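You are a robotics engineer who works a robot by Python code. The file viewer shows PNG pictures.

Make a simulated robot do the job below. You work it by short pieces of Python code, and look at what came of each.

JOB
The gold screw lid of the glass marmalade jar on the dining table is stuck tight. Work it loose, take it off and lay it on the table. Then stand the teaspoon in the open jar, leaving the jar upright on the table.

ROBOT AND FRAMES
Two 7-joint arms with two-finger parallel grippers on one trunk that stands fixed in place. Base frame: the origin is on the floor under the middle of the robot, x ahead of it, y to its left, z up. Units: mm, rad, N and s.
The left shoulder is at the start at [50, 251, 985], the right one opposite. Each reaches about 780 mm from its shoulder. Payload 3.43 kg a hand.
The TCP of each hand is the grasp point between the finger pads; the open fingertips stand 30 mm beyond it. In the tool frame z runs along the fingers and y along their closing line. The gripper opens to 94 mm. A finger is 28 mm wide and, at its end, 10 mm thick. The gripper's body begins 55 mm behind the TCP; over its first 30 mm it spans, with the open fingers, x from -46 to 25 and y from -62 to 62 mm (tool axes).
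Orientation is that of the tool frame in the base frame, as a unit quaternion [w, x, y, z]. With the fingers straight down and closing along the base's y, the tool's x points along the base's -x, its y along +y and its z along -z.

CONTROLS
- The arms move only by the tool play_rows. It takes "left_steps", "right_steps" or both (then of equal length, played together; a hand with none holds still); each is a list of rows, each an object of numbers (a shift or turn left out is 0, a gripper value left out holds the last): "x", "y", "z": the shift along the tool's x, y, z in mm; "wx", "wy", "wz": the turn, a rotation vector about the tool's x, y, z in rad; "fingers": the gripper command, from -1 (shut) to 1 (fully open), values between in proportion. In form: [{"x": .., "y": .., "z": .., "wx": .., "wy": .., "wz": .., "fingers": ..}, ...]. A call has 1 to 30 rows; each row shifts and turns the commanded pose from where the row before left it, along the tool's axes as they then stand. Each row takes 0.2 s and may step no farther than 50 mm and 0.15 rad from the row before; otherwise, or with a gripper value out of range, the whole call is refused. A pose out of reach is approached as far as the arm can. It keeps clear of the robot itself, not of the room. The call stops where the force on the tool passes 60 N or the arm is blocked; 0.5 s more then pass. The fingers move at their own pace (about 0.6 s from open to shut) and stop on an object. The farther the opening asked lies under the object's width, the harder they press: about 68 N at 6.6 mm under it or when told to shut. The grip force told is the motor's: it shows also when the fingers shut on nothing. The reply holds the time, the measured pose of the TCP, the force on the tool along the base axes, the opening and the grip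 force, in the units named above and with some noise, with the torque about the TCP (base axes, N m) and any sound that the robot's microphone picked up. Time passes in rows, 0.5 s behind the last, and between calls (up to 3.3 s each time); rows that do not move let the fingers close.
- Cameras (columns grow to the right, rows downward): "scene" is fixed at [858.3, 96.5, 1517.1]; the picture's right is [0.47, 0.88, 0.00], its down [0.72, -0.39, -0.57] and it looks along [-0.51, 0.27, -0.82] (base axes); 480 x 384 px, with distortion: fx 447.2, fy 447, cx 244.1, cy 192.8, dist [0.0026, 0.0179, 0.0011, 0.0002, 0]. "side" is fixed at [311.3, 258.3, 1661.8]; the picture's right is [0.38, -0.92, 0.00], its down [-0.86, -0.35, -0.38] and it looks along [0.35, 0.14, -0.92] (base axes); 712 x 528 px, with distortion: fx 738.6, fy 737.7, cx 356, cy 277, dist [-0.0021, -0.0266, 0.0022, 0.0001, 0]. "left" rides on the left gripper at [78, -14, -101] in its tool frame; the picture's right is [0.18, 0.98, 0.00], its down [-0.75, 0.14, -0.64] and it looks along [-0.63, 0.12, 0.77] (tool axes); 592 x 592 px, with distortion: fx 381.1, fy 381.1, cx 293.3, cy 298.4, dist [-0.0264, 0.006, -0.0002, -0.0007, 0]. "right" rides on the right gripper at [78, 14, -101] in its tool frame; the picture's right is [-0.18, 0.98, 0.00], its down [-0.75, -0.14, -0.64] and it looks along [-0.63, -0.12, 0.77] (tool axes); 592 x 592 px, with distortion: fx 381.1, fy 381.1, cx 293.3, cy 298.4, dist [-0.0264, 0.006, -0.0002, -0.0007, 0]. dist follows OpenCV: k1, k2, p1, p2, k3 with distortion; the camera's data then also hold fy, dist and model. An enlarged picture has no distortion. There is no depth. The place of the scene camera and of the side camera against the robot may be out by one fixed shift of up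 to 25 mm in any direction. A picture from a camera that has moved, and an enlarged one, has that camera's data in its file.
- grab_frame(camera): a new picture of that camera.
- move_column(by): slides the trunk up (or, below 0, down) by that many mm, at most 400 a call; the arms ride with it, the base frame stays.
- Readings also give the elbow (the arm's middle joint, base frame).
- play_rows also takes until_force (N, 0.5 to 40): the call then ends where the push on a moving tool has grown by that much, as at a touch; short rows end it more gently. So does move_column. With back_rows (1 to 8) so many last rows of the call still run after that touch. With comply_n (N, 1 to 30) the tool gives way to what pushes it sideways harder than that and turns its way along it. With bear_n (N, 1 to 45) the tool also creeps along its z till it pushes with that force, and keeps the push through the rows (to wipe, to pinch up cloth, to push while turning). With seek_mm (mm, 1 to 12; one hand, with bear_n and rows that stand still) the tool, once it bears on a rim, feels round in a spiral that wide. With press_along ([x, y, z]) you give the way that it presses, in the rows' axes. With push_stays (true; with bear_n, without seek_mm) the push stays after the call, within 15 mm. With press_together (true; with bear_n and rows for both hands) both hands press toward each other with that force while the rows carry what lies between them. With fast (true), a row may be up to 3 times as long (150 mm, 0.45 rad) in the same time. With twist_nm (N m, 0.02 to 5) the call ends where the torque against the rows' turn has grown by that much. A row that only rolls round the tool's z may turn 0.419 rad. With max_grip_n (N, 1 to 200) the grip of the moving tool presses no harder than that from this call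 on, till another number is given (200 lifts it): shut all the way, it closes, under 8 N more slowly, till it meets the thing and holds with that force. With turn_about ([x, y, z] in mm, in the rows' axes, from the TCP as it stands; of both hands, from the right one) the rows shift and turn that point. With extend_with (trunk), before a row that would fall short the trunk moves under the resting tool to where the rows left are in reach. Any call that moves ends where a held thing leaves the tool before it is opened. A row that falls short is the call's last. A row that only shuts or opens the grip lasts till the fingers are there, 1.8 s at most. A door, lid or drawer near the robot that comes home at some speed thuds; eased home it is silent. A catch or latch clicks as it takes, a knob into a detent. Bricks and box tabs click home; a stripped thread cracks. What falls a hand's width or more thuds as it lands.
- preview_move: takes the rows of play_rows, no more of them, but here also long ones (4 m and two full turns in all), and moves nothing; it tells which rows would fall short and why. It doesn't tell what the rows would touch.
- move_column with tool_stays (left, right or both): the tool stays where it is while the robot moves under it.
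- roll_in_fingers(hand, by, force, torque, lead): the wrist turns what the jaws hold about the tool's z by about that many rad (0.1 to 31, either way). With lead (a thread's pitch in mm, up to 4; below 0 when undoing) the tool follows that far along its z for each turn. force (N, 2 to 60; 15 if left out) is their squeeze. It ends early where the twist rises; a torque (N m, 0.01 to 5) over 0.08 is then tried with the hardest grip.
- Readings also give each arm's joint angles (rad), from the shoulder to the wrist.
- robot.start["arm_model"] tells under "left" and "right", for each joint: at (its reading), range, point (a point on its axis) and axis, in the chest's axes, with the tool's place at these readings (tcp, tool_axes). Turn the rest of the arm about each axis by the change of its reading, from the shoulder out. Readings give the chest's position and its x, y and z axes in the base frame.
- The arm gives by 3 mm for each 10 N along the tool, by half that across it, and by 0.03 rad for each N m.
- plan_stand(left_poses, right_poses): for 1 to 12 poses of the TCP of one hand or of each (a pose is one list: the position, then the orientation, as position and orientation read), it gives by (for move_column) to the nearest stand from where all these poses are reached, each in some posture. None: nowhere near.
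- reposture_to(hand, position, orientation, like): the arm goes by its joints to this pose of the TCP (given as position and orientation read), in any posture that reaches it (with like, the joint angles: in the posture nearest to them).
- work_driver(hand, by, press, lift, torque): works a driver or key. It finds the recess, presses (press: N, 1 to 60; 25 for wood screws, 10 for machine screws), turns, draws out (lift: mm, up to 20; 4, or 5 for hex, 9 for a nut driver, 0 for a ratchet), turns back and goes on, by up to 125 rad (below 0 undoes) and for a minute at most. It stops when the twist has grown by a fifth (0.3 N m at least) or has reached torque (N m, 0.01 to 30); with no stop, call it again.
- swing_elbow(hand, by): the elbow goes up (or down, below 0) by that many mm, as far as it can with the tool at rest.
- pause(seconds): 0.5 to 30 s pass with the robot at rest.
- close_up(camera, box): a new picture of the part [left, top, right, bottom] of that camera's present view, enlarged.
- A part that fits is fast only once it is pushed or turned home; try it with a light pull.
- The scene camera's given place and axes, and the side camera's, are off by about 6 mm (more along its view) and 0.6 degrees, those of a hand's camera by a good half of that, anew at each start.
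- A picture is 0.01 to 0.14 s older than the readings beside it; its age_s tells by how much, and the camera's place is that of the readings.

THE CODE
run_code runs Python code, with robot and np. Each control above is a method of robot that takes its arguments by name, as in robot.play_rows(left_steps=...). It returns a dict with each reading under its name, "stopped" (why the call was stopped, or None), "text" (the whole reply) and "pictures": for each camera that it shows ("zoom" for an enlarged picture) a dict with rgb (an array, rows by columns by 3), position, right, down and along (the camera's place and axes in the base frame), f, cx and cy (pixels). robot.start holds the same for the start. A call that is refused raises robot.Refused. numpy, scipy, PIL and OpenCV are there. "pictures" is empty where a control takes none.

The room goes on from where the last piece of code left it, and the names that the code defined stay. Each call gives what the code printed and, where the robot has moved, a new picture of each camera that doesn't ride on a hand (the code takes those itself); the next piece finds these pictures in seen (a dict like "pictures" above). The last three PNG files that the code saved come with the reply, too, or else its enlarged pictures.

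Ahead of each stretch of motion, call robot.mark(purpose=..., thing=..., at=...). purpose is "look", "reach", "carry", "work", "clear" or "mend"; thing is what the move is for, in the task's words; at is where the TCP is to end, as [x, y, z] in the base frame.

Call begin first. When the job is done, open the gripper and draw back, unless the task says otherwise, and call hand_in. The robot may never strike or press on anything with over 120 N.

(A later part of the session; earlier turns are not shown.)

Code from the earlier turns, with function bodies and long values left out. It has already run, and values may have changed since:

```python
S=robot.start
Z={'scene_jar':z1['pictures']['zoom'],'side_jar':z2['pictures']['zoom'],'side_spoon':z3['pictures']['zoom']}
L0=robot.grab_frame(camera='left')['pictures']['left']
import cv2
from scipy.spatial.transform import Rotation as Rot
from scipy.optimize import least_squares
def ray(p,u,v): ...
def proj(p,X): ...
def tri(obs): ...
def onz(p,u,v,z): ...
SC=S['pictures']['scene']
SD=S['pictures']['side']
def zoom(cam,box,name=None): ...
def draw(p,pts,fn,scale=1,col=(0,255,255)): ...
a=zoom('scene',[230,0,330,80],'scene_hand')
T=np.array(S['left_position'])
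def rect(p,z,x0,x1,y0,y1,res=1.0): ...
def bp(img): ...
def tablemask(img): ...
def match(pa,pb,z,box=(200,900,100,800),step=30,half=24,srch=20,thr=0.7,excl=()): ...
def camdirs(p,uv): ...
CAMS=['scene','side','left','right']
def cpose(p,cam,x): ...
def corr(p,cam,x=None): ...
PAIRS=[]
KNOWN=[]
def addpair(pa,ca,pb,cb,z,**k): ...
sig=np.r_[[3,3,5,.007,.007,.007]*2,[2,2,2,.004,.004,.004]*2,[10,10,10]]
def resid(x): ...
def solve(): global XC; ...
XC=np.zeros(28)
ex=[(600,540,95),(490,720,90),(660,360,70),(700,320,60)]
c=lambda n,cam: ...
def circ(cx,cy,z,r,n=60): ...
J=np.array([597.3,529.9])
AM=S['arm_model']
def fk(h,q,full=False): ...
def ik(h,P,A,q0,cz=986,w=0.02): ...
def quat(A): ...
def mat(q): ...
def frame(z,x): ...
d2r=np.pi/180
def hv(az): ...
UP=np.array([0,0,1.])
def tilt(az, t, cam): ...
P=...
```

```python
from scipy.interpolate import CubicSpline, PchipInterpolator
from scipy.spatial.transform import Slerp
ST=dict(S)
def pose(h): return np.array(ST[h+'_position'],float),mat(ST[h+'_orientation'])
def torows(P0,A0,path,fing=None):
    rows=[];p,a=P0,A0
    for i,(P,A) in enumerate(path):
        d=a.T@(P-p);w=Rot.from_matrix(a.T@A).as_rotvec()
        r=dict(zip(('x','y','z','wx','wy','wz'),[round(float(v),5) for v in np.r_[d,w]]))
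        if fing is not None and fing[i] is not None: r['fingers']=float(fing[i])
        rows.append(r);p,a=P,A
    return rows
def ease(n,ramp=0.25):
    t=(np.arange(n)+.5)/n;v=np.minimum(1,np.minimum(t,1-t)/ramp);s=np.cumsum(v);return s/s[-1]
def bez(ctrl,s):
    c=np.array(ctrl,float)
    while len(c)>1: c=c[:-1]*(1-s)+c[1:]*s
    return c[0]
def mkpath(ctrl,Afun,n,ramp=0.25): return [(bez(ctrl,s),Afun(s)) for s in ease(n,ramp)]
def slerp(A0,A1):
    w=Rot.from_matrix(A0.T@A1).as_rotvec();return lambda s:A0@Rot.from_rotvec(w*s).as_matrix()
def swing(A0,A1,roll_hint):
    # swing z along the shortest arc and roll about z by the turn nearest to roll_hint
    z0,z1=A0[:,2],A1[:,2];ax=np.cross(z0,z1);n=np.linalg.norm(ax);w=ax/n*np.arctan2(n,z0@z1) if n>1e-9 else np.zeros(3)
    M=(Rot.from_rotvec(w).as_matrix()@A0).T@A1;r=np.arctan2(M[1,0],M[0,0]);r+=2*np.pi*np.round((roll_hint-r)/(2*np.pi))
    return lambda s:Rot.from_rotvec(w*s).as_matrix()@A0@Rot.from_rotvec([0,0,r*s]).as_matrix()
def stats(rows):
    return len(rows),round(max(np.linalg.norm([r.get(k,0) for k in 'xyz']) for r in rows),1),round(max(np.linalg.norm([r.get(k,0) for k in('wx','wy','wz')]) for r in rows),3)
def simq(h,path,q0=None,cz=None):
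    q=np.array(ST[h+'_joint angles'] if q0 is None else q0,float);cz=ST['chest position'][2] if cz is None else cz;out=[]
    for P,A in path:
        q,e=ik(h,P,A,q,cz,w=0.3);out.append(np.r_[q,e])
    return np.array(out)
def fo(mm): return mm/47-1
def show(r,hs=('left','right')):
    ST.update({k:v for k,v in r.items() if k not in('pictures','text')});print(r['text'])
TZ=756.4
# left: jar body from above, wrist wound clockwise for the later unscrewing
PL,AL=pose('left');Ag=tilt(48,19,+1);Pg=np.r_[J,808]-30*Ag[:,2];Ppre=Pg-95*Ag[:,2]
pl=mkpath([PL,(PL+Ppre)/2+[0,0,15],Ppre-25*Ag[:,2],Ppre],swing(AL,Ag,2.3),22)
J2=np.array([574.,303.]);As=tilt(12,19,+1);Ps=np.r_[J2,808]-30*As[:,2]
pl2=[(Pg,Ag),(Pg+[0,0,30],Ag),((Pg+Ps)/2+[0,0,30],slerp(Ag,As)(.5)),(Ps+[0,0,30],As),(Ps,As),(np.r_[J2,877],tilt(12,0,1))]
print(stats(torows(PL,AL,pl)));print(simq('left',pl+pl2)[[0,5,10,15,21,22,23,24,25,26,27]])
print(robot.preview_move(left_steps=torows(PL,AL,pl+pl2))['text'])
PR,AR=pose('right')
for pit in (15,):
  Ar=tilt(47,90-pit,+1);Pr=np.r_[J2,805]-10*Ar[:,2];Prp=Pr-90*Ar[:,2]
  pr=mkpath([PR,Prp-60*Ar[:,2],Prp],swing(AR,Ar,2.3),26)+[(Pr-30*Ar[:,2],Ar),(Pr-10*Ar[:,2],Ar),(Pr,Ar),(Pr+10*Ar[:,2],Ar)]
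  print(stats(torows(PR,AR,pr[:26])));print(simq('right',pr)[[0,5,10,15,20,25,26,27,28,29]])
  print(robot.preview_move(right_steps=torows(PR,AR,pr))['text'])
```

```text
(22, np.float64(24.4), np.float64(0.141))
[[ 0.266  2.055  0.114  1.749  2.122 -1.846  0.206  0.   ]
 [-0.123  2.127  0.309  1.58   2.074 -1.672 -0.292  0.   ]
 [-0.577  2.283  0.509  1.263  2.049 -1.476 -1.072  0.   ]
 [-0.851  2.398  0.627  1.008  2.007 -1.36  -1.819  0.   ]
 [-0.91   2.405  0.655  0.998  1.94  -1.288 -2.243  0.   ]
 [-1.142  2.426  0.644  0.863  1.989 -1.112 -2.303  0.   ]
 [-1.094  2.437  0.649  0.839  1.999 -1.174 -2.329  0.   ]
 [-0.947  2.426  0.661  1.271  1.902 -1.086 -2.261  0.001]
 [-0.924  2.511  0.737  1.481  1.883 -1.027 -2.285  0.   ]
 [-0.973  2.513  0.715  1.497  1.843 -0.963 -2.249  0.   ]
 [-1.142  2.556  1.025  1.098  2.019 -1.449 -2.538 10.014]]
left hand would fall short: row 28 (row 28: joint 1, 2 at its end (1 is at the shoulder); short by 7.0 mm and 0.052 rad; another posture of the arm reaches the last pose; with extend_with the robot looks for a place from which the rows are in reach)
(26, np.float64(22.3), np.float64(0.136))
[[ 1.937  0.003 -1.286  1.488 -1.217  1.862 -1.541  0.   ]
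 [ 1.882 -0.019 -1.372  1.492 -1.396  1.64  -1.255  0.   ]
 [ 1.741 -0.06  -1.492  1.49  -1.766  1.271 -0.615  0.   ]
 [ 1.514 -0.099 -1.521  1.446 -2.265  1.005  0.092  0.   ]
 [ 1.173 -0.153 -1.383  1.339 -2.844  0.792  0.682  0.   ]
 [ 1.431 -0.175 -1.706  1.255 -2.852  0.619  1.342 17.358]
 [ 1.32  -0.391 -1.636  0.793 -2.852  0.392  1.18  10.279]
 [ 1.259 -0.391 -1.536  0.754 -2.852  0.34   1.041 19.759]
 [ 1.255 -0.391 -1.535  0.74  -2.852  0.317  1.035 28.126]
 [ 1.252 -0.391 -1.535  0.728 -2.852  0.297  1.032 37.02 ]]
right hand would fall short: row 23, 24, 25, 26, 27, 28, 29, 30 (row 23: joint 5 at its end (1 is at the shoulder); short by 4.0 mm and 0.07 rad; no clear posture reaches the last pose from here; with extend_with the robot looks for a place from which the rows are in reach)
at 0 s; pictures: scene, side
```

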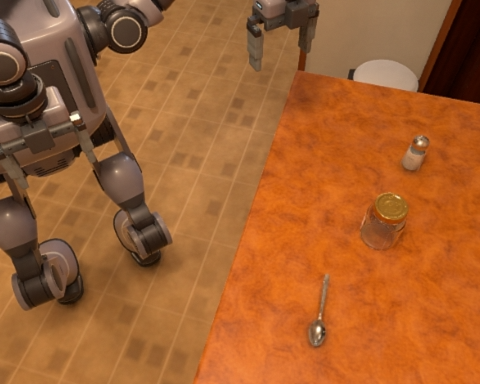

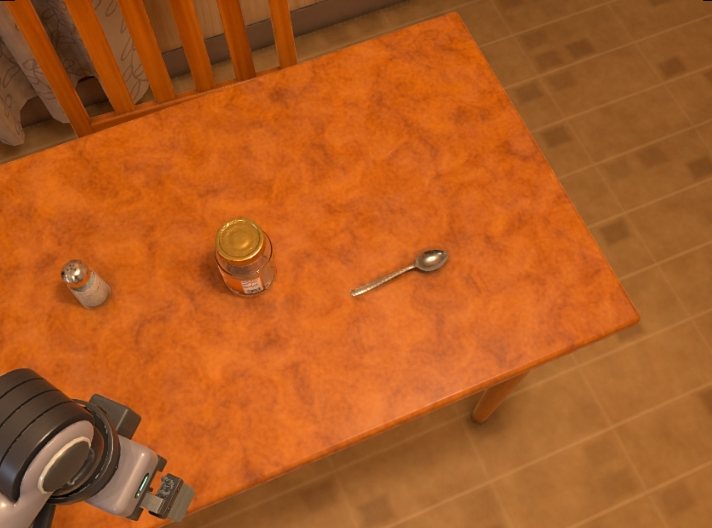

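```python
from scipy.optimize import minimize
rg=np.array(AM['right']['range']);rng=np.random.default_rng(0)
def best(cz,pit,cam,marg=0.04):
    res=[]
    for k in range(8):
        q0=np.array([1.4,-0.3,rng.uniform(-2,0),0.7,rng.uniform(-2.5,2.5),rng.uniform(-.5,.5),rng.uniform(-2.5,2.5)])
        def obj(q):
            P,A=fk('right',q);c=P+10*A[:,2];return -((c[0]+c[1])-770)/2**.5/100
        def con(q):
            P,A=fk('right',q);return np.r_[(P[2]+cz+10*A[2,2]-805)/100,A[2,2]+np.sin(pit*d2r),A[2,1]]
        s=minimize(obj,q0,method='SLSQP',bounds=[(a+marg,b-marg) for a,b in rg],constraints=[dict(type='eq',fun=con),dict(type='ineq',fun=lambda q:cam*fk('right',q)[1][2,0]-0.5)])
        if s.success: res.append((s.fun,s.x))
    f,q=min(res,key=lambda t:t[0]);P,A,pts=fk('right',q,True)
    print(cz,pit,cam,'inside %.0f'%(-100*f),(P+10*A[:,2]+[0,0,cz]).round(0),'az %.0f'%(np.arctan2(A[1,2],A[0,2])/d2r),q.round(2),'elbow',(pts[3]+[0,0,cz]).round(0))
for cz in (986,900):
    for cam in (1,-1): best(cz,12,cam)
for Jx,az in (((650,195),45),((660,200),45),((670,205),45),((620,235),52),((600,240),55),((590,230),55)):
    out=[]
    for cam in (1,-1):
        A=tilt(az,78,cam);P=np.r_[Jx,805]-10*A[:,2]
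        out.append(robot.plan_stand(right_poses=[list(P)+quat(A)])['text'])
    print(Jx,round((sum(Jx)-770)/2**.5),out)
```

```text
986 12 1 inside 62 [648. 211. 805.] az 45 [ 1.28 -0.36 -1.57  0.47 -0.03 -0.07 -1.75] elbow [ 310. -127.  907.]
986 12 -1 inside 62 [648. 210. 805.] az 47 [ 1.3  -0.36 -1.63  0.44  2.19  0.01 -0.76] elbow [ 311. -127.  911.]
900 12 1 inside 75 [661. 214. 805.] az 48 [ 1.46 -0.36 -1.58  0.45  1.68 -0.13  2.96] elbow [ 320. -127.  871.]
900 12 -1 inside 75 [661. 215. 805.] az 45 [ 1.46 -0.36 -1.57  0.49  1.02 -0.15  0.48] elbow [ 320. -127.  870.]
(650, 195) 53 ['by: -100.0', 'by: -100.0']
(660, 200) 64 ['by: None', 'by: None']
(670, 205) 74 ['by: None', 'by: None']
(620, 235) 60 ['by: None', 'by: None']
(600, 240) 49 ['by: -100.0', 'by: -100.0']
(590, 230) 35 ['by: -100.0', 'by: -100.0']
at 0 s; pictures: scene, side
```

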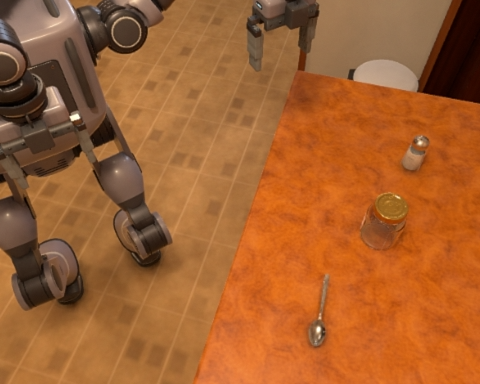

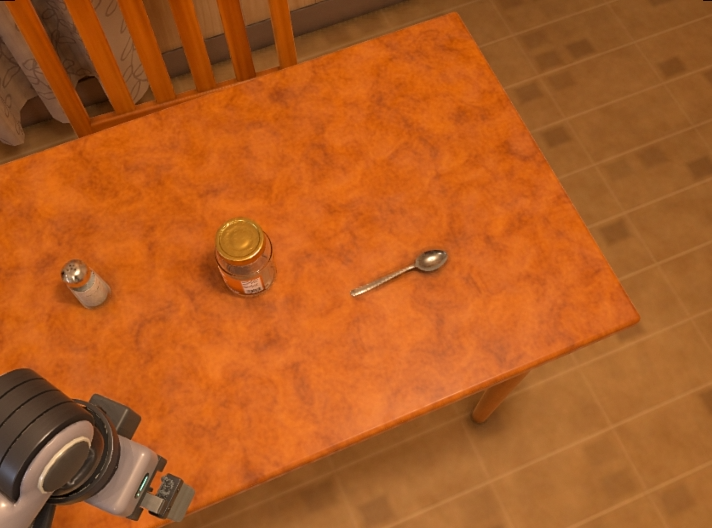

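```python
def sols(h,P,A,n=40,cz=986):
    rg=np.array(AM[h]['range']);out=[]
    for k in range(n):
        q,e=ik(h,P,A,rng.uniform(rg[:,0],rg[:,1]),cz,w=0.05)
        if e<0.5:
            el=fk(h,q,True)[2][3]+[0,0,cz];m=np.minimum(q-rg[:,0],rg[:,1]-q).min();out.append((m,q,el))
    return sorted(out,key=lambda t:-t[0])
for name,Jx,az in (('A',np.r_[J,806],10),('B',np.array([430,70,870.]),-50)):
    A=tilt(az,76,1);P=Jx-6*A[:,2];print(name)
    for m,q,el in sols('left',P,A,50)[:14]: print('  %.2f'%m,q.round(2),el.round(0))
```

```text
A
  1.01 [ 0.51  1.18 -0.61  1.5   0.13 -0.36 -1.98] [124. 522. 886.]
  1.01 [ 0.55  1.2  -0.69  1.5   0.09 -0.36 -1.9 ] [125. 525. 893.]
  1.01 [ 0.57  1.21 -0.71  1.5   0.08 -0.35 -1.88] [126. 525. 895.]
  1.01 [ 0.62  1.23 -0.79  1.5   0.03 -0.35 -1.8 ] [127. 527. 902.]
  1.01 [ 0.73  1.26 -0.94  1.5  -0.05 -0.35 -1.66] [130. 529. 914.]
  1.01 [ 0.79  1.27 -1.02  1.5  -0.09 -0.36 -1.6 ] [131. 531. 920.]
  1.01 [ 0.99  1.3  -1.29  1.5  -0.19 -0.36 -1.41] [136. 533. 937.]
  1.01 [ 1.05  1.3  -1.36  1.5  -0.22 -0.37 -1.37] [137. 533. 941.]
  1.01 [ 1.1   1.3  -1.42  1.5  -0.24 -0.37 -1.33] [138. 533. 944.]
  1.01 [ 1.19  1.31 -1.53  1.5  -0.27 -0.38 -1.27] [140. 533. 950.]
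  0.74 [ 0.39  1.1  -0.4   1.5   0.29 -0.38 -2.26] [122. 512. 861.]
  0.53 [ 0.53  0.19  0.65  1.5   0.54 -0.89  2.47] [211. 319. 744.]
  0.47 [ 0.5   0.23  0.6   1.5   0.55 -0.87  2.53] [202. 330. 742.]
  0.44 [ 1.65  1.27 -2.12  1.5  -0.43 -0.42 -0.94] [154. 531. 984.]
B
  0.19 [ 0.18 -0.02 -0.14  2.33  0.73 -1.34  2.72] [123. 242. 697.]
  0.19 [ 0.18 -0.05 -0.12  2.33  0.73 -1.36  2.7 ] [122. 232. 697.]
  0.19 [ 0.67  0.85 -0.85  2.33  0.61 -0.66 -2.64] [189. 464. 831.]
  0.19 [ 0.72  0.88 -0.91  2.33  0.58 -0.63 -2.58] [193. 470. 842.]
  0.19 [ 0.73  0.88 -0.92  2.33  0.57 -0.63 -2.57] [193. 470. 843.]
  0.19 [ 0.95  0.96 -1.18  2.33  0.43 -0.55 -2.31] [206. 484. 884.]
  0.19 [ 1.11  0.99 -1.35  2.33  0.31 -0.52 -2.13] [214. 489. 910.]
  0.19 [ 1.18  0.99 -1.43  2.33  0.26 -0.51 -2.06] [217. 490. 920.]
  0.19 [ 1.23  1.   -1.48  2.33  0.22 -0.5  -2.  ] [219. 490. 928.]
  0.19 [ 1.52  0.98 -1.8   2.33 -0.02 -0.48 -1.65] [230. 488. 973.]
  0.19 [ 1.54  0.98 -1.82  2.33 -0.03 -0.48 -1.64] [231. 488. 975.]
  0.19 [ 1.65  0.96 -1.95  2.33 -0.14 -0.49 -1.48] [236. 485. 994.]
  0.19 [ 1.79  0.92 -2.1   2.33 -0.27 -0.51 -1.3 ] [ 241.  478. 1018.]
  0.19 [ 0.26  0.32 -0.31  2.33 -2.36  1.09 -0.14] [141. 339. 716.]
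at 0 s; pictures: none, as the robot has not moved
```

```python
for az in (-10,10,30):
  for hint in (2.8,-2.8):
    Ag=tilt(az,76,1);Pg=np.r_[J,806]-6*Ag[:,2];Ppre=Pg-110*Ag[:,2]
    pl=mkpath([PL,Ppre-40*Ag[:,2]+[0,0,60],Ppre],swing(AL,Ag,hint),20,0.05)+[(Pg-50*Ag[:,2],Ag),(Pg,Ag),(Pg+[0,0,40],Ag)]
    Ab=tilt(-50,76,1);Pb=np.array([430,70,870.])-6*Ab[:,2]
    pl+=mkpath([Pg+[0,0,40],Pb],slerp(Ag,Ab),6,0.05)
    print(az,hint);print(simq('left',pl)[[5,10,15,19,21,28]].round(2))
    print(robot.preview_move(left_steps=torows(PL,AL,pl))['text'])
```

```text
-10 2.8
[[ 0.62  1.76 -0.26  1.76  1.81 -1.51 -0.81  0.  ]
 [ 0.81  1.82 -0.77  1.76  1.89 -0.87 -1.87  0.  ]
 [ 1.98  1.77 -2.02  1.71  1.89 -0.5  -2.99  0.02]
 [ 1.18  1.67 -1.57  1.63  0.6   0.26 -2.22  0.  ]
 [ 1.25  1.31 -1.62  1.28  0.52  0.23 -2.13  0.  ]
 [ 1.27  1.   -1.53  2.33  0.19 -0.5  -1.95  0.  ]]
left hand would fall short: row 17, 18, 19, 20, 21, 22, 23, 24, 25 (row 17: joint 3, 7 at its end (1 is at the shoulder); short by 5.0 mm and 0.105 rad; another posture of the arm reaches the last pose; with extend_with the robot looks for a place from which the rows are in reach)
-10 -2.8
[[ 0.47  1.91 -0.25  1.76  1.95 -1.36  0.95  0.  ]
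 [ 0.58  1.9  -0.63  1.76  2.01 -0.78  1.55  0.  ]
 [ 0.72  1.78 -1.    1.71  2.44 -0.29  1.77  0.  ]
 [ 2.28  1.76 -2.49  1.63  2.85 -0.23  1.67  0.  ]
 [ 0.66  1.24 -0.8   1.28  2.6  -0.23  1.84  0.  ]
 [ 1.81  0.92 -2.12  2.33  2.85  0.51  1.87  0.  ]]
left hand would fall short: row 21, 22, 23, 24, 25, 26 (row 21: joint 3, 5 at its end (1 is at the shoulder); short by 53.0 mm and 0.0 rad; another posture of the arm reaches the last pose; with extend_with the robot looks for a place from which the rows are in reach)
10 2.8
[[ 0.48  1.75 -0.09  1.9   1.69 -1.54 -0.56  0.  ]
 [ 0.62  1.84 -0.56  2.02  1.41 -0.9  -1.21  0.  ]
 [ 0.61  1.78 -0.86  2.03  0.55 -0.5  -1.34  0.  ]
 [ 0.65  1.66 -1.08  1.97 -0.35 -0.52 -1.15  0.  ]
 [ 0.88  1.29 -1.14  1.5  -0.14 -0.36 -1.51  0.  ]
 [ 1.18  0.99 -1.43  2.33  0.25 -0.51 -2.05  0.  ]]
every row is in reach
10 -2.8
[[  0.38   1.98  -0.17   1.9    1.85  -1.31   1.21   0.  ]
 [  0.46   1.92  -0.48   2.02   1.45  -0.81   2.28   0.  ]
 [  2.73   1.99  -2.56   2.03   0.86  -0.84   2.99  10.01]
 [  2.96   2.51  -2.56   1.98   0.88  -0.71   2.99  30.99]
 [  2.96   2.43  -2.56   1.82   1.13  -0.63   2.82 126.26]
 [  2.09   0.75  -2.45   2.33   2.58   0.62   2.31   0.  ]]
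every row is in reach
30 2.8
[[ 0.12  1.92  0.16  1.96  1.7  -1.46 -0.34  0.  ]
 [-0.09  1.92  0.11  2.1   1.17 -1.12 -0.68  0.  ]
 [-0.47  2.02  0.11  2.13  0.44 -1.01 -0.74  0.  ]
 [-0.78  2.16  0.12  2.06  0.02 -1.18 -0.77  0.  ]
 [-1.08  2.3   0.27  1.56  0.03 -0.89 -0.65  0.  ]
 [-0.97  2.48  0.58  2.33 -0.64 -0.69 -0.67  0.  ]]
every row is in reach
30 -2.8
[[ 0.15  2.12 -0.01  1.96  1.83 -1.26  1.44  0.  ]
 [-0.08  1.97  0.07  2.1   1.19 -1.07  2.81  0.01]
 [ 0.25  0.61  0.18  2.13  0.12 -1.46  2.99  0.  ]
 [ 0.31 -0.07  0.53  2.06 -0.1  -0.96  2.99  0.  ]
 [ 0.54  0.07  0.56  1.56 -0.09 -0.72  2.99  0.  ]
 [ 0.18 -0.04 -0.13  2.33  0.73 -1.35  2.71  0.  ]]
left hand would fall short: row 13, 14, 15, 16, 17, 18, 19, 20, 21, 22, 23, 24, 25, 26, 27, 28, 29 (row 13: joint 7 at its end (1 is at the shoulder); short by 7.0 mm and 0.122 rad; another posture of the arm reaches the last pose; with extend_with the robot looks for a place from which the rows are in reach)
at 0 s; pictures: scene, side
```

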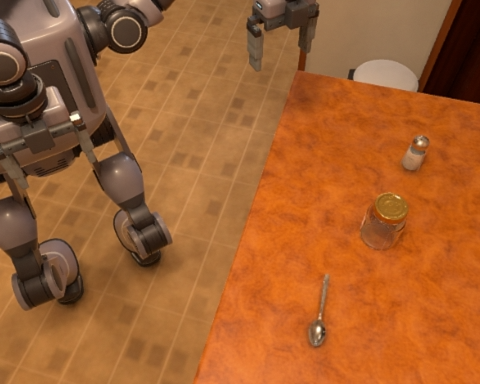

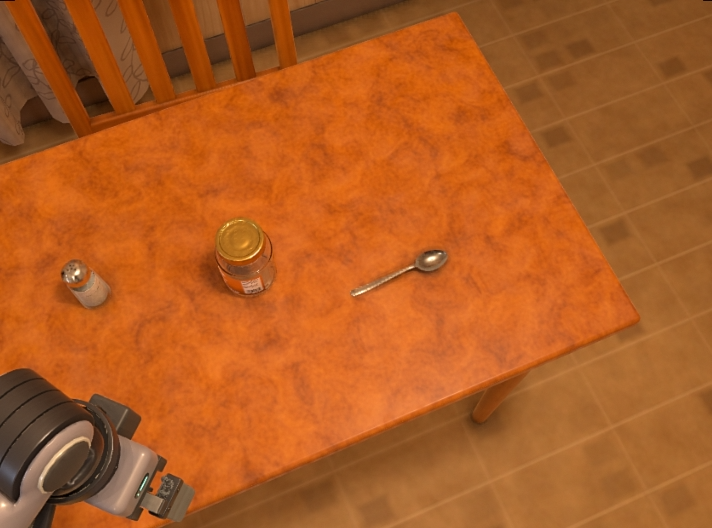

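```python
import itertools
def boxpts(x,y,z,n=3): return np.array(list(itertools.product(np.linspace(*x,n),np.linspace(*y,n),np.linspace(*z,n))))
def handpts(h,op=94):
    s=-1 if h=='left' else 1
    f=np.vstack([boxpts((-14,14),(k*op/2,k*(op/2+14)),(-55,30)) for k in(-1,1)])
    body=np.vstack([boxpts((-25,25),(-62,62),(-85,-55)),boxpts((-46,-20),(-20,20),(-115,-55)),circ(0,0,-115,52,16),circ(0,0,-140,52,16),circ(0,0,-190,55,16),circ(0,0,-230,50,16)])
    cam=np.array([78,14*s,-101])+boxpts((-28,28),(-28,28),(-32,22))
    return np.vstack([f,body,cam])
SALT=np.array([492,706.])
def clear(h,path,jar=None,op=94):
    H=handpts(h,op);mt=mj=ms=1e9
    for P,A in path:
        W=H@A.T+P;m=W[:,0]+W[:,1]>760
        if m.any(): mt=min(mt,(W[m,2]-TZ).min())
        ms=min(ms,np.hypot(np.maximum(np.linalg.norm(W[:,:2]-SALT,axis=1)-20,0),np.maximum(W[:,2]-TZ-85,0)).min())
        if jar is not None: mj=min(mj,np.hypot(np.maximum(np.linalg.norm(W[:,:2]-jar,axis=1)-35,0),np.maximum(W[:,2]-861,0)).min())
    return 'table %.0f jar %.0f salt %.0f'%(mt,mj,ms)
Ag=tilt(12,76,1);Cg=np.r_[J,805.5];Pg=Cg-6*Ag[:,2];Ppre=Pg-100*Ag[:,2]+[0,0,8]
pl=mkpath([PL,(PL+Ppre)/2+[10,0,10],Ppre-45*Ag[:,2]+[0,0,25],Ppre],swing(AL,Ag,2.8),27,0.18)
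rows=torows(PL,AL,pl);print(stats(rows),clear('left',pl,J),clear('left',[(Pg,Ag)],J))
print(simq('left',pl)[::3].round(2))
print(robot.preview_move(left_steps=rows+torows(Ppre,Ag,[(Pg-50*Ag[:,2],Ag),(Pg,Ag)]))['text'])
```

```text
(27, np.float64(16.5), np.float64(0.145)) table 51 jar 50 salt 112 table 19 jar 14 salt 112
[[ 0.28  2.05  0.11  1.76  2.12 -1.85  0.21  0.  ]
 [ 0.27  1.98  0.12  1.79  2.02 -1.77  0.03  0.  ]
 [ 0.31  1.84  0.09  1.86  1.81 -1.63 -0.31  0.  ]
 [ 0.5   1.75 -0.17  1.94  1.62 -1.43 -0.68  0.  ]
 [ 0.57  1.81 -0.42  2.    1.48 -1.1  -1.    0.  ]
 [ 0.55  1.83 -0.57  2.05  1.23 -0.8  -1.23  0.  ]
 [ 0.52  1.8  -0.7   2.06  0.8  -0.61 -1.3   0.  ]
 [ 0.54  1.71 -0.83  2.02  0.23 -0.54 -1.27  0.  ]
 [ 0.53  1.64 -0.9   1.97 -0.17 -0.56 -1.25  0.  ]]
every row is in reach
at 0 s; pictures: scene, side
```

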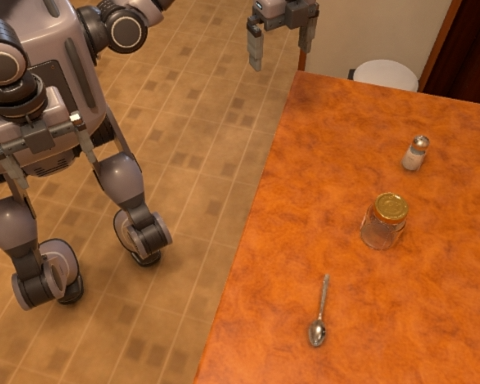

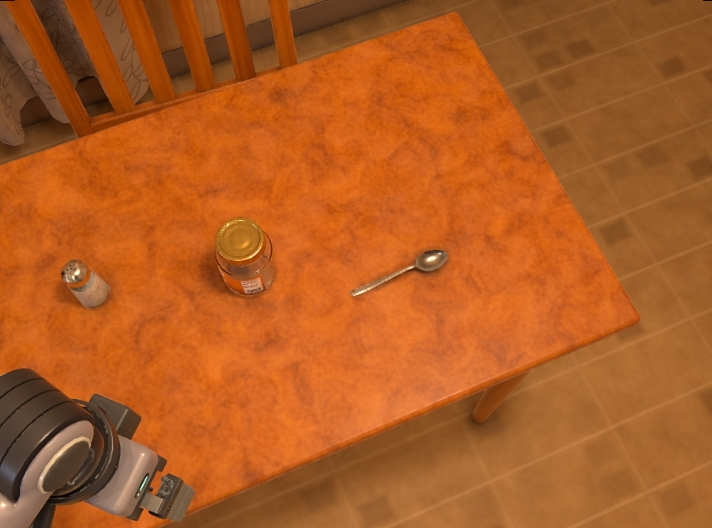

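```python
robot.mark(purpose='reach',thing='marmalade jar',at=[float(v) for v in Pg])
r=robot.play_rows(left_steps=rows);show(r)
print('target',Ppre,quat(Ag))
L1=robot.grab_frame(camera='left')['pictures']['left']
P=np.vstack([circ(*J,859,29),circ(*J,847,29),circ(*J,830,35),circ(*J,760,35)])
draw(corr(L1,'left'),P,'L1.png',1.6)
```

```text
clock: 5.9
left_position: [497.6, 508.9, 839.4]
left_orientation: [-0.066, 0.783, 0.082, 0.613]
left_force: [0.5, -0.2, 0.3]
left_ft_torque: [0.02, 0.0, 0.01]
left_opening: 93.7
left_grasp_force: 0.1
left_joint angles: [0.51, 1.623, -0.895, 1.96, -0.239, -0.572, -1.26]
left_elbow: [57.7, 548.3, 990.7]
right_position: [338.5, 40.8, 1000.1]
right_orientation: [0.0, 0.0, 1.0, 0.001]
right_force: [-0.2, 0.9, 0.7]
right_ft_torque: [-0.05, 0.03, -0.01]
right_opening: 93.8
right_grasp_force: 0.1
right_joint angles: [1.941, -0.002, -1.281, 1.478, -1.211, 1.873, -1.552]
right_elbow: [326.8, -232.9, 1096.8]
left joints allow a turn about the tool's z of: [1.745, -4.189]
trunk travel left (down, up): [-200.0, 232.0]
chest position: [-0.1, 0.1, 986.7]
chest axes: [[1.0, 0.0, 0.0], [0.0, 1.0, 0.0], [0.0, 0.0, 1.0]]
target [496.696 508.516 839.144] [np.float64(-0.06435414790888741), np.float64(0.7836939482475385), np.float64(0.08236955311289614), np.float64(0.6122888173461013)]
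at 6 s; pictures: scene, side, L1.png
```

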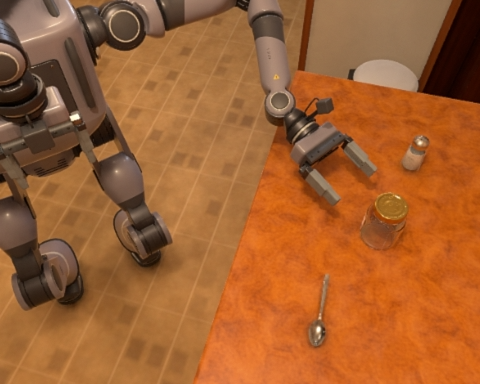

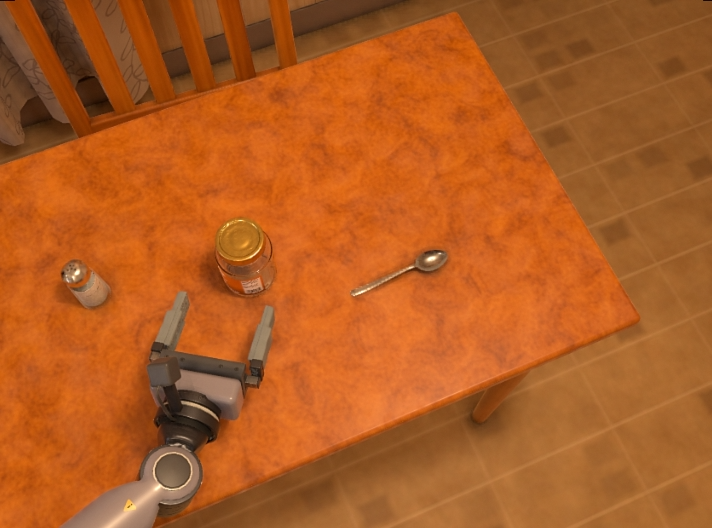

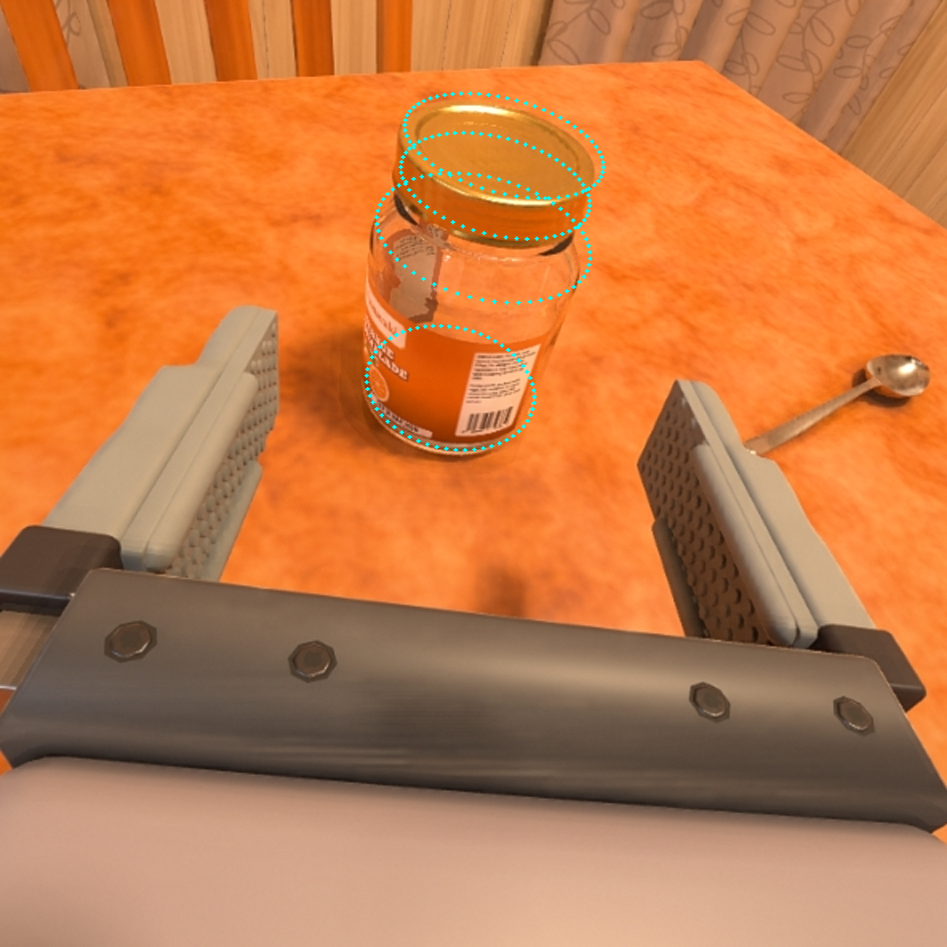

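```python
ex=[(600,540,95),(490,720,90),(660,360,70),(700,320,60),(700,560,80),(780,590,80),(860,600,80)]
bx=(400,1100,150,950)
print(addpair(SD,'side',L1,'left',756,excl=ex,box=bx,thr=0.65),addpair(SC,'scene',L1,'left',756,excl=ex,box=bx,thr=0.65),addpair(L0,'left',L1,'left',756,excl=ex,box=bx,thr=0.6))
solve()
P1,A1=pose('left')
tips=lambda P,A,op=93.7:np.array([P+A@[dx,s*(op/2+dy),30] for dx in(-14,14) for s in(-1,1) for dy in (0,10)])
a1=zoom('side',[135,275,295,395]);a2=zoom('scene',[290,130,390,210])
P=np.vstack([circ(*J,859,29),circ(*J,847,29),circ(*J,830,35),circ(*J,760,35),tips(P1,A1)])
draw(corr(L1,'left'),P,'L1b.png',2);draw(corr(a1,'side'),tips(P1,A1),'a1.png',1.5);draw(corr(a2,'scene'),tips(P1,A1),'a2.png',2)
print('lid',tri([(c('scene_jar','scene'),272,125),(c('side_jar','side'),316,178)]))
```

```text
96 18 3
table z 751.7 +- 0.9 rms 0.9053073784760295
[[-2.067  3.203 -9.401  0.004  0.01   0.009]
 [-4.994  1.66  -0.063 -0.     0.     0.   ]
 [-1.667 -3.023 -1.419 -0.003 -0.001 -0.001]
 [-0.    -0.    -0.    -0.     0.     0.   ]] [-5.504 -5.819 -2.115]
lid (array([601.099, 530.742, 855.958]), [0.7, 0.7])
at 6 s; pictures: L1b.png, a1.png, a2.png
```

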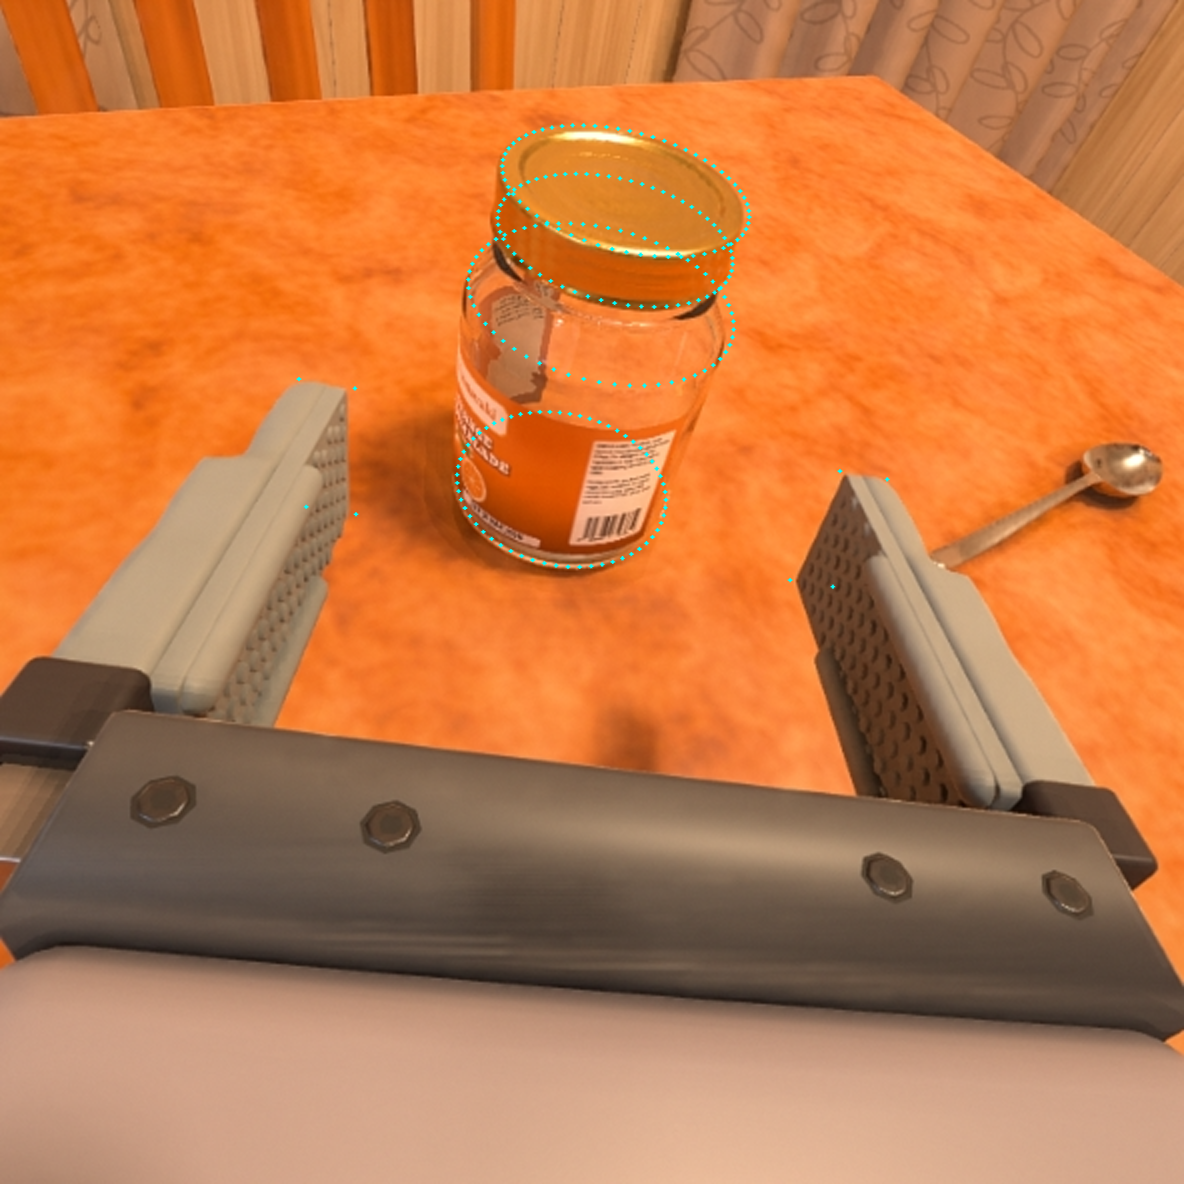

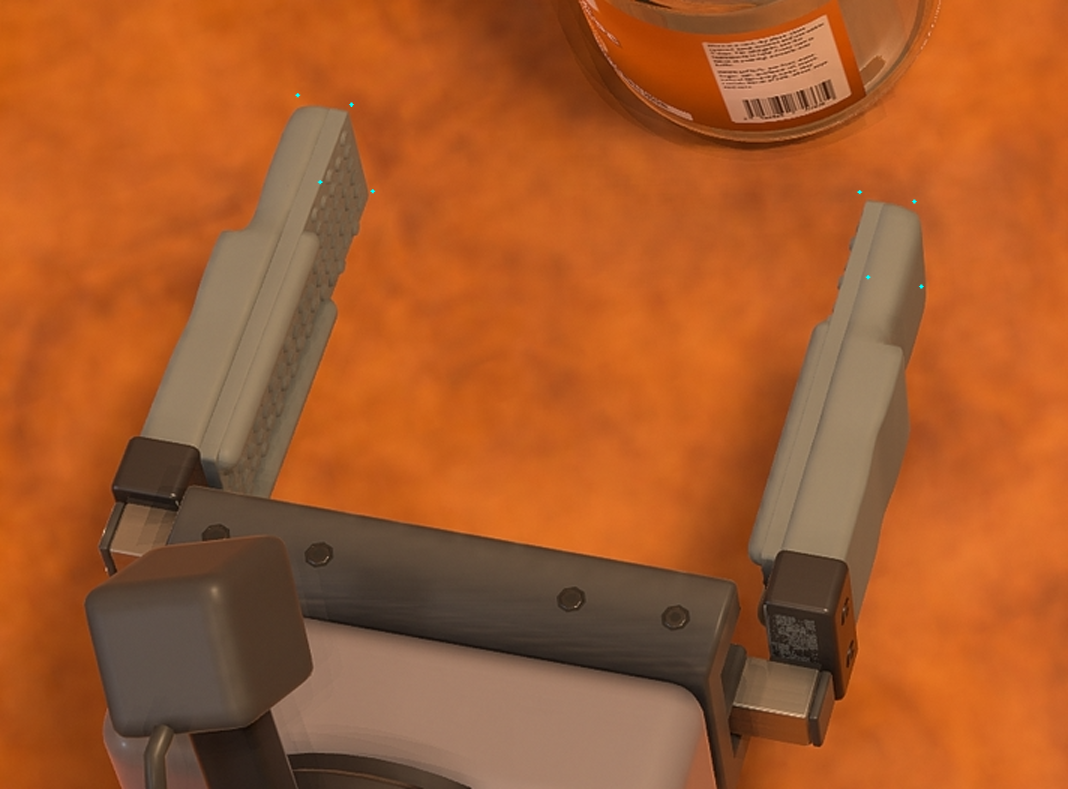

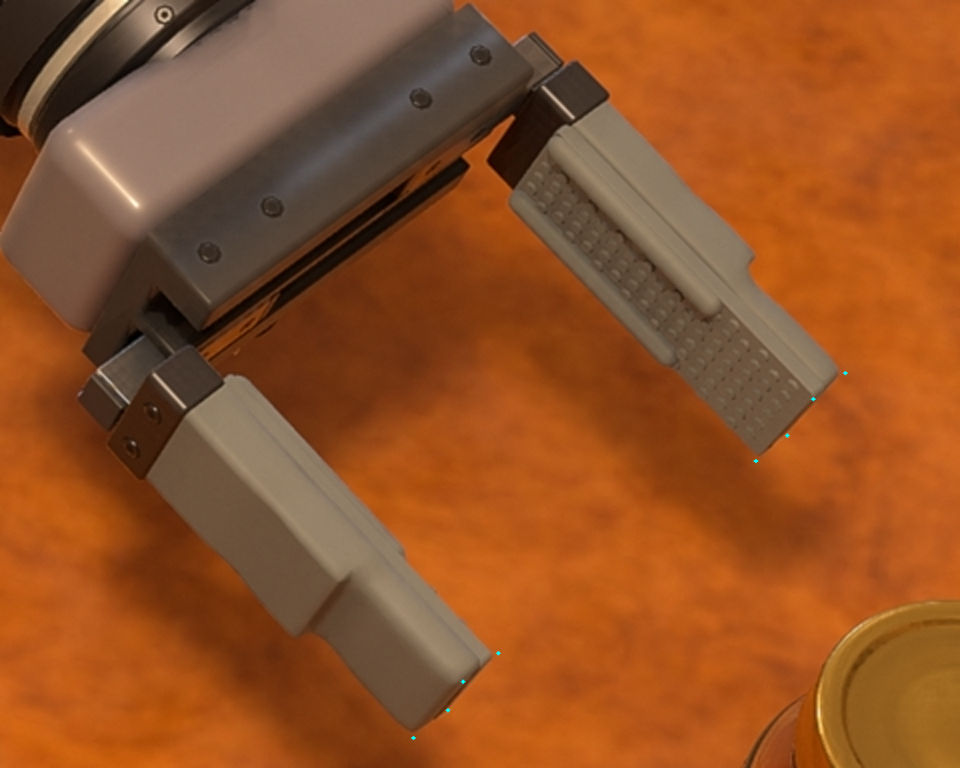

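```python
def tp(P,A,x,s,op=93.7): return P+A@[x,s*(op/2+1.3),29.2]
px=lambda u,v,k:((u+.5)/k-.5,(v+.5)/k-.5)
KNOWN[:]=[(a,'scene',px(301,674,2),tp(PL,AL,-14,-1),1.5),(a,'scene',px(731,516,2),tp(PL,AL,-14,1),1.5),(a,'scene',px(652,438,2),tp(PL,AL,14,1),1.5),
 (L1,'left',px(347,389,2),tp(P1,A1,14,-1),.5),(L1,'left',px(848,475,2),tp(P1,A1,14,1),.5),(L1,'left',px(797,579,2),tp(P1,A1,-14,1),.5),
 (a1,'side',px(346,110,1.5),tp(P1,A1,14,-1),.7),(a1,'side',px(866,201,1.5),tp(P1,A1,14,1),.7),(a1,'side',px(368,195,1.5),tp(P1,A1,-14,-1),.7),
 (a2,'scene',px(759,456,2),tp(P1,A1,-14,-1),.7),(a2,'scene',px(813,394,2),tp(P1,A1,14,-1),.7),(a2,'scene',px(492,656,2),tp(P1,A1,14,1),.7)]
solve()
rr=resid(XC)[27:];i=0
for pr_ in PAIRS:
    n=len(pr_[2])*2;e=rr[i:i+n].reshape(-1,2);i+=n;print(pr_[1],pr_[4],len(e),np.median(np.linalg.norm(e,axis=1)).round(2),np.linalg.norm(e,axis=1).max().round(1))
print(rr[i:].round(1))
lz=zoom('left',[210,40,400,300],'L1jar')
X,e=tri([(c('scene_jar','scene'),272,125),(c('side_jar','side'),316,178),(corr(L1,'left'),*px(622,190,2))]);print(X,e)
J=X[:2];ZT=X[2];TZ=XC[27]
P=np.vstack([circ(*J,ZT-1,29),circ(*J,ZT-13,29),circ(*J,ZT-30,35),circ(*J,TZ+4,35)])
draw(c('L1jar','left'),P,'L1c.png',2);draw(c('side_jar','side'),P,'j2b.png',1.4)
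```

```text
table z 751.9 +- 0.3 rms 0.8977100353735616
[[-2.4    3.227 -9.14   0.004  0.01   0.009]
 [-5.399  1.387 -0.12  -0.001  0.     0.   ]
 [-1.838 -3.064 -1.759 -0.004 -0.001 -0.   ]
 [ 0.     0.     0.    -0.    -0.     0.   ]] [-5.469 -5.713 -1.279]
scene side 89 0.13 0.4
side left 40 0.14 1.3
scene left 70 0.17 1.4
side left 96 0.2 21.7
scene left 18 0.22 0.7
[-0.5  0.  -0.2 -0.1 -0.3 -0.3  0.1  0.1 -0.6 -0.3 -0.4  1.7 -0.5 -0.8  0.  -1.1 -0.7 -0.4 -0.6 -0.1  0.3 -0.1 -0.4 -0.3]
[600.976 531.155 855.909] [0.5, 0.8, 0.4]
at 6 s; pictures: L1c.png, j2b.png
```

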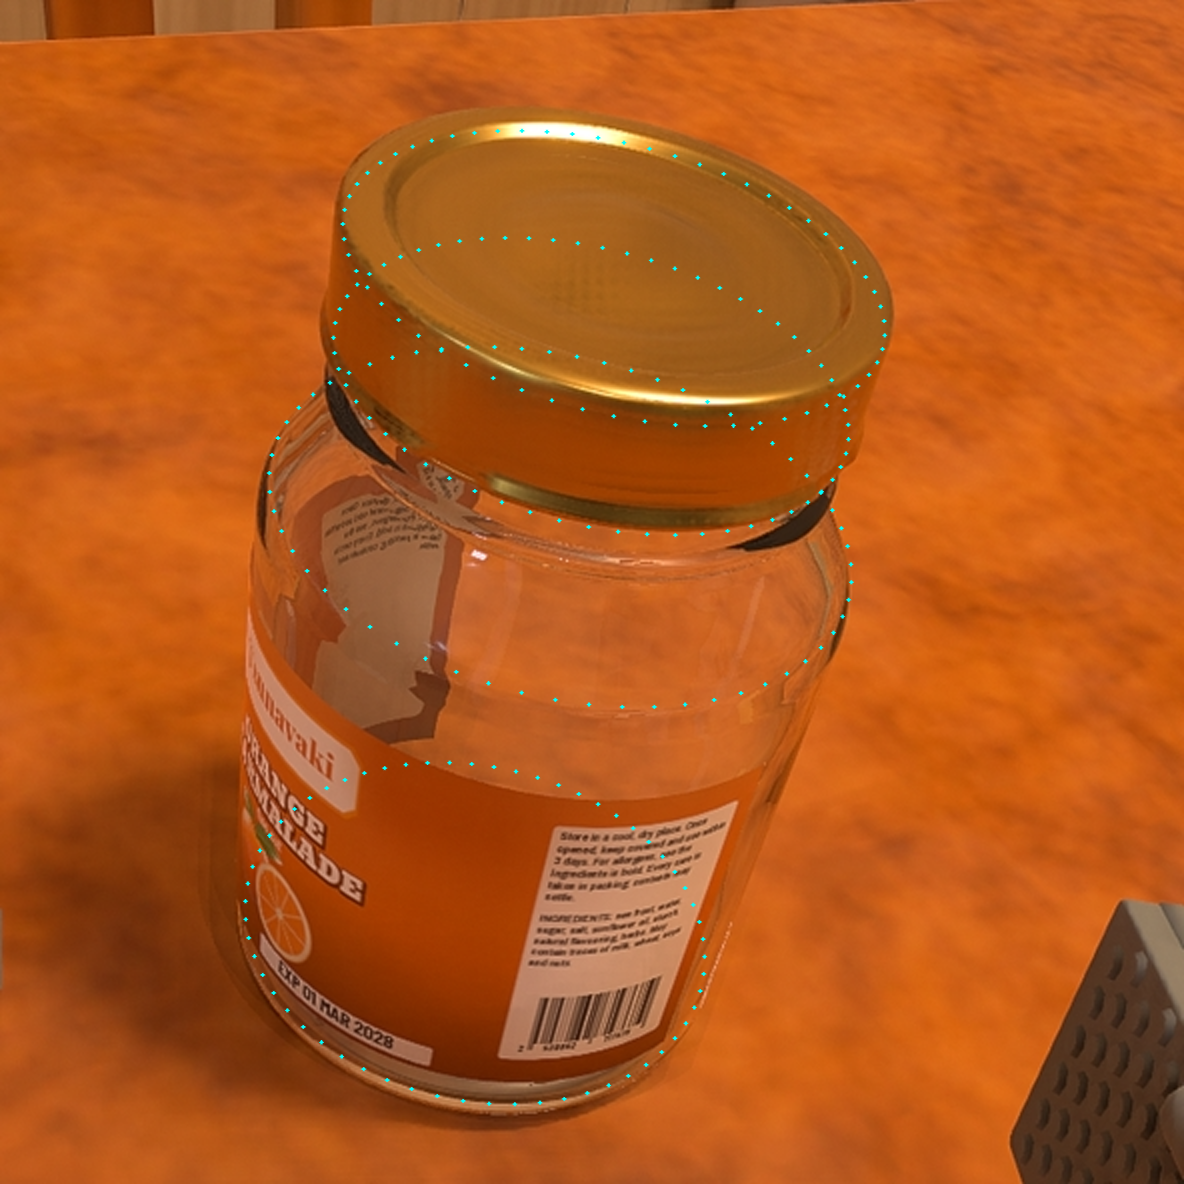

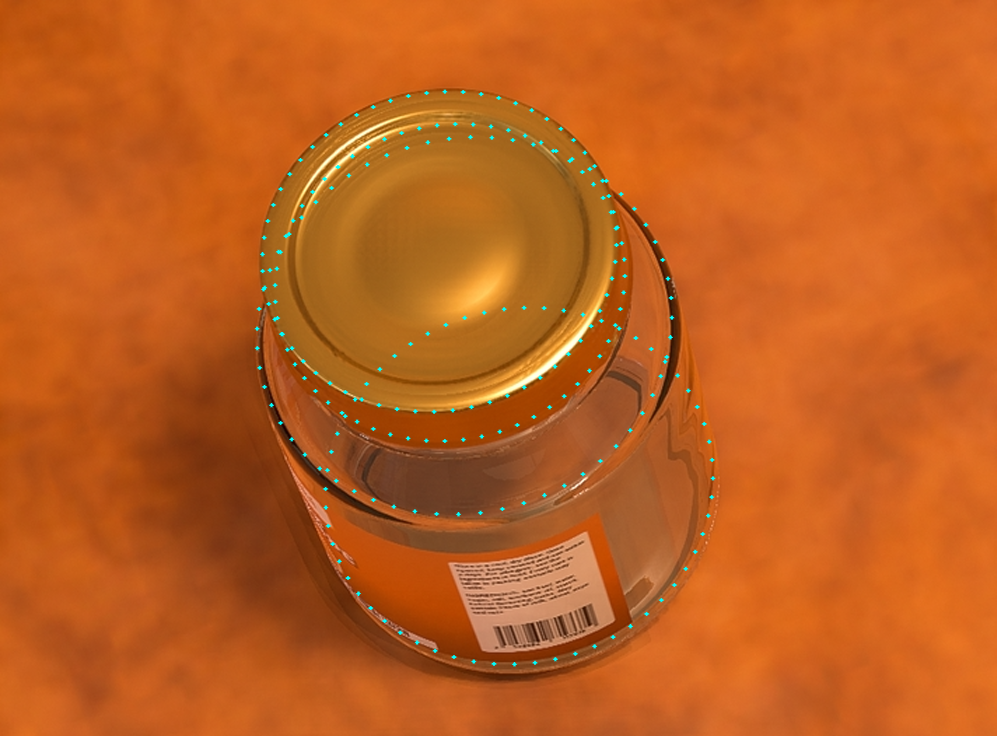

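```python
J=np.array([600.7,531.2]);TZ=751.8;ZT=857.5
Cg=np.r_[J,801.];Pg=Cg-10*Ag[:,2]
pl=mkpath([Ppre,Pg-40*Ag[:,2],Pg],lambda s:Ag,7,0.35)
rows=torows(Ppre,Ag,pl)+[{}]+[{'fingers':-1}]
robot.mark(purpose='reach',thing='marmalade jar',at=[float(v) for v in Pg])
r=robot.play_rows(left_steps=rows);show(r);print(Pg)
L2=robot.grab_frame(camera='left')['pictures']['left']
def jarpts(C,ax=None,A=None):
    # C: centre of the lid's top
    A=np.eye(3) if A is None else A
    return np.vstack([circ(0,0,-1,29.5),circ(0,0,-14,29.5),circ(0,0,-31,35),circ(0,0,-102,35)])@A.T+C
draw(corr(L2,'left'),jarpts(np.r_[J,ZT]),'L2.png',1.6)
```

```text
clock: 8.9
left_position: [591.2, 528.9, 803.1]
left_orientation: [-0.065, 0.783, 0.081, 0.613]
left_force: [0.1, 0.6, -0.3]
left_mean force: [0.0, -0.17, -0.04]
left_ft_torque: [0.01, 0.02, 0.01]
left_opening: 72.5
left_grasp_force: 67.8
left_joint angles: [0.695, 1.237, -0.901, 1.506, -0.072, -0.405, -1.66]
left_elbow: [131.1, 525.1, 909.2]
right_position: [338.5, 40.8, 1000.1]
right_orientation: [0.0, 0.0, 1.0, 0.001]
right_force: [0.0, 0.1, -0.6]
right_mean force: [0.07, 0.17, -0.24]
right_ft_torque: [0.01, 0.0, -0.03]
right_opening: 93.8
right_grasp_force: 0.0
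right_joint angles: [1.941, -0.002, -1.281, 1.478, -1.211, 1.873, -1.552]
right_elbow: [326.8, -232.9, 1096.8]
left joints allow a turn about the tool's z of: [2.269, -6.283]
trunk travel left (down, up): [-200.0, 232.0]
chest position: [-0.1, 0.1, 986.7]
chest axes: [[1.0, 0.0, 0.0], [0.0, 1.0, 0.0], [0.0, 0.0, 1.0]]
[591.209 529.183 803.419]
at 9 s; pictures: scene, side, L2.png
```

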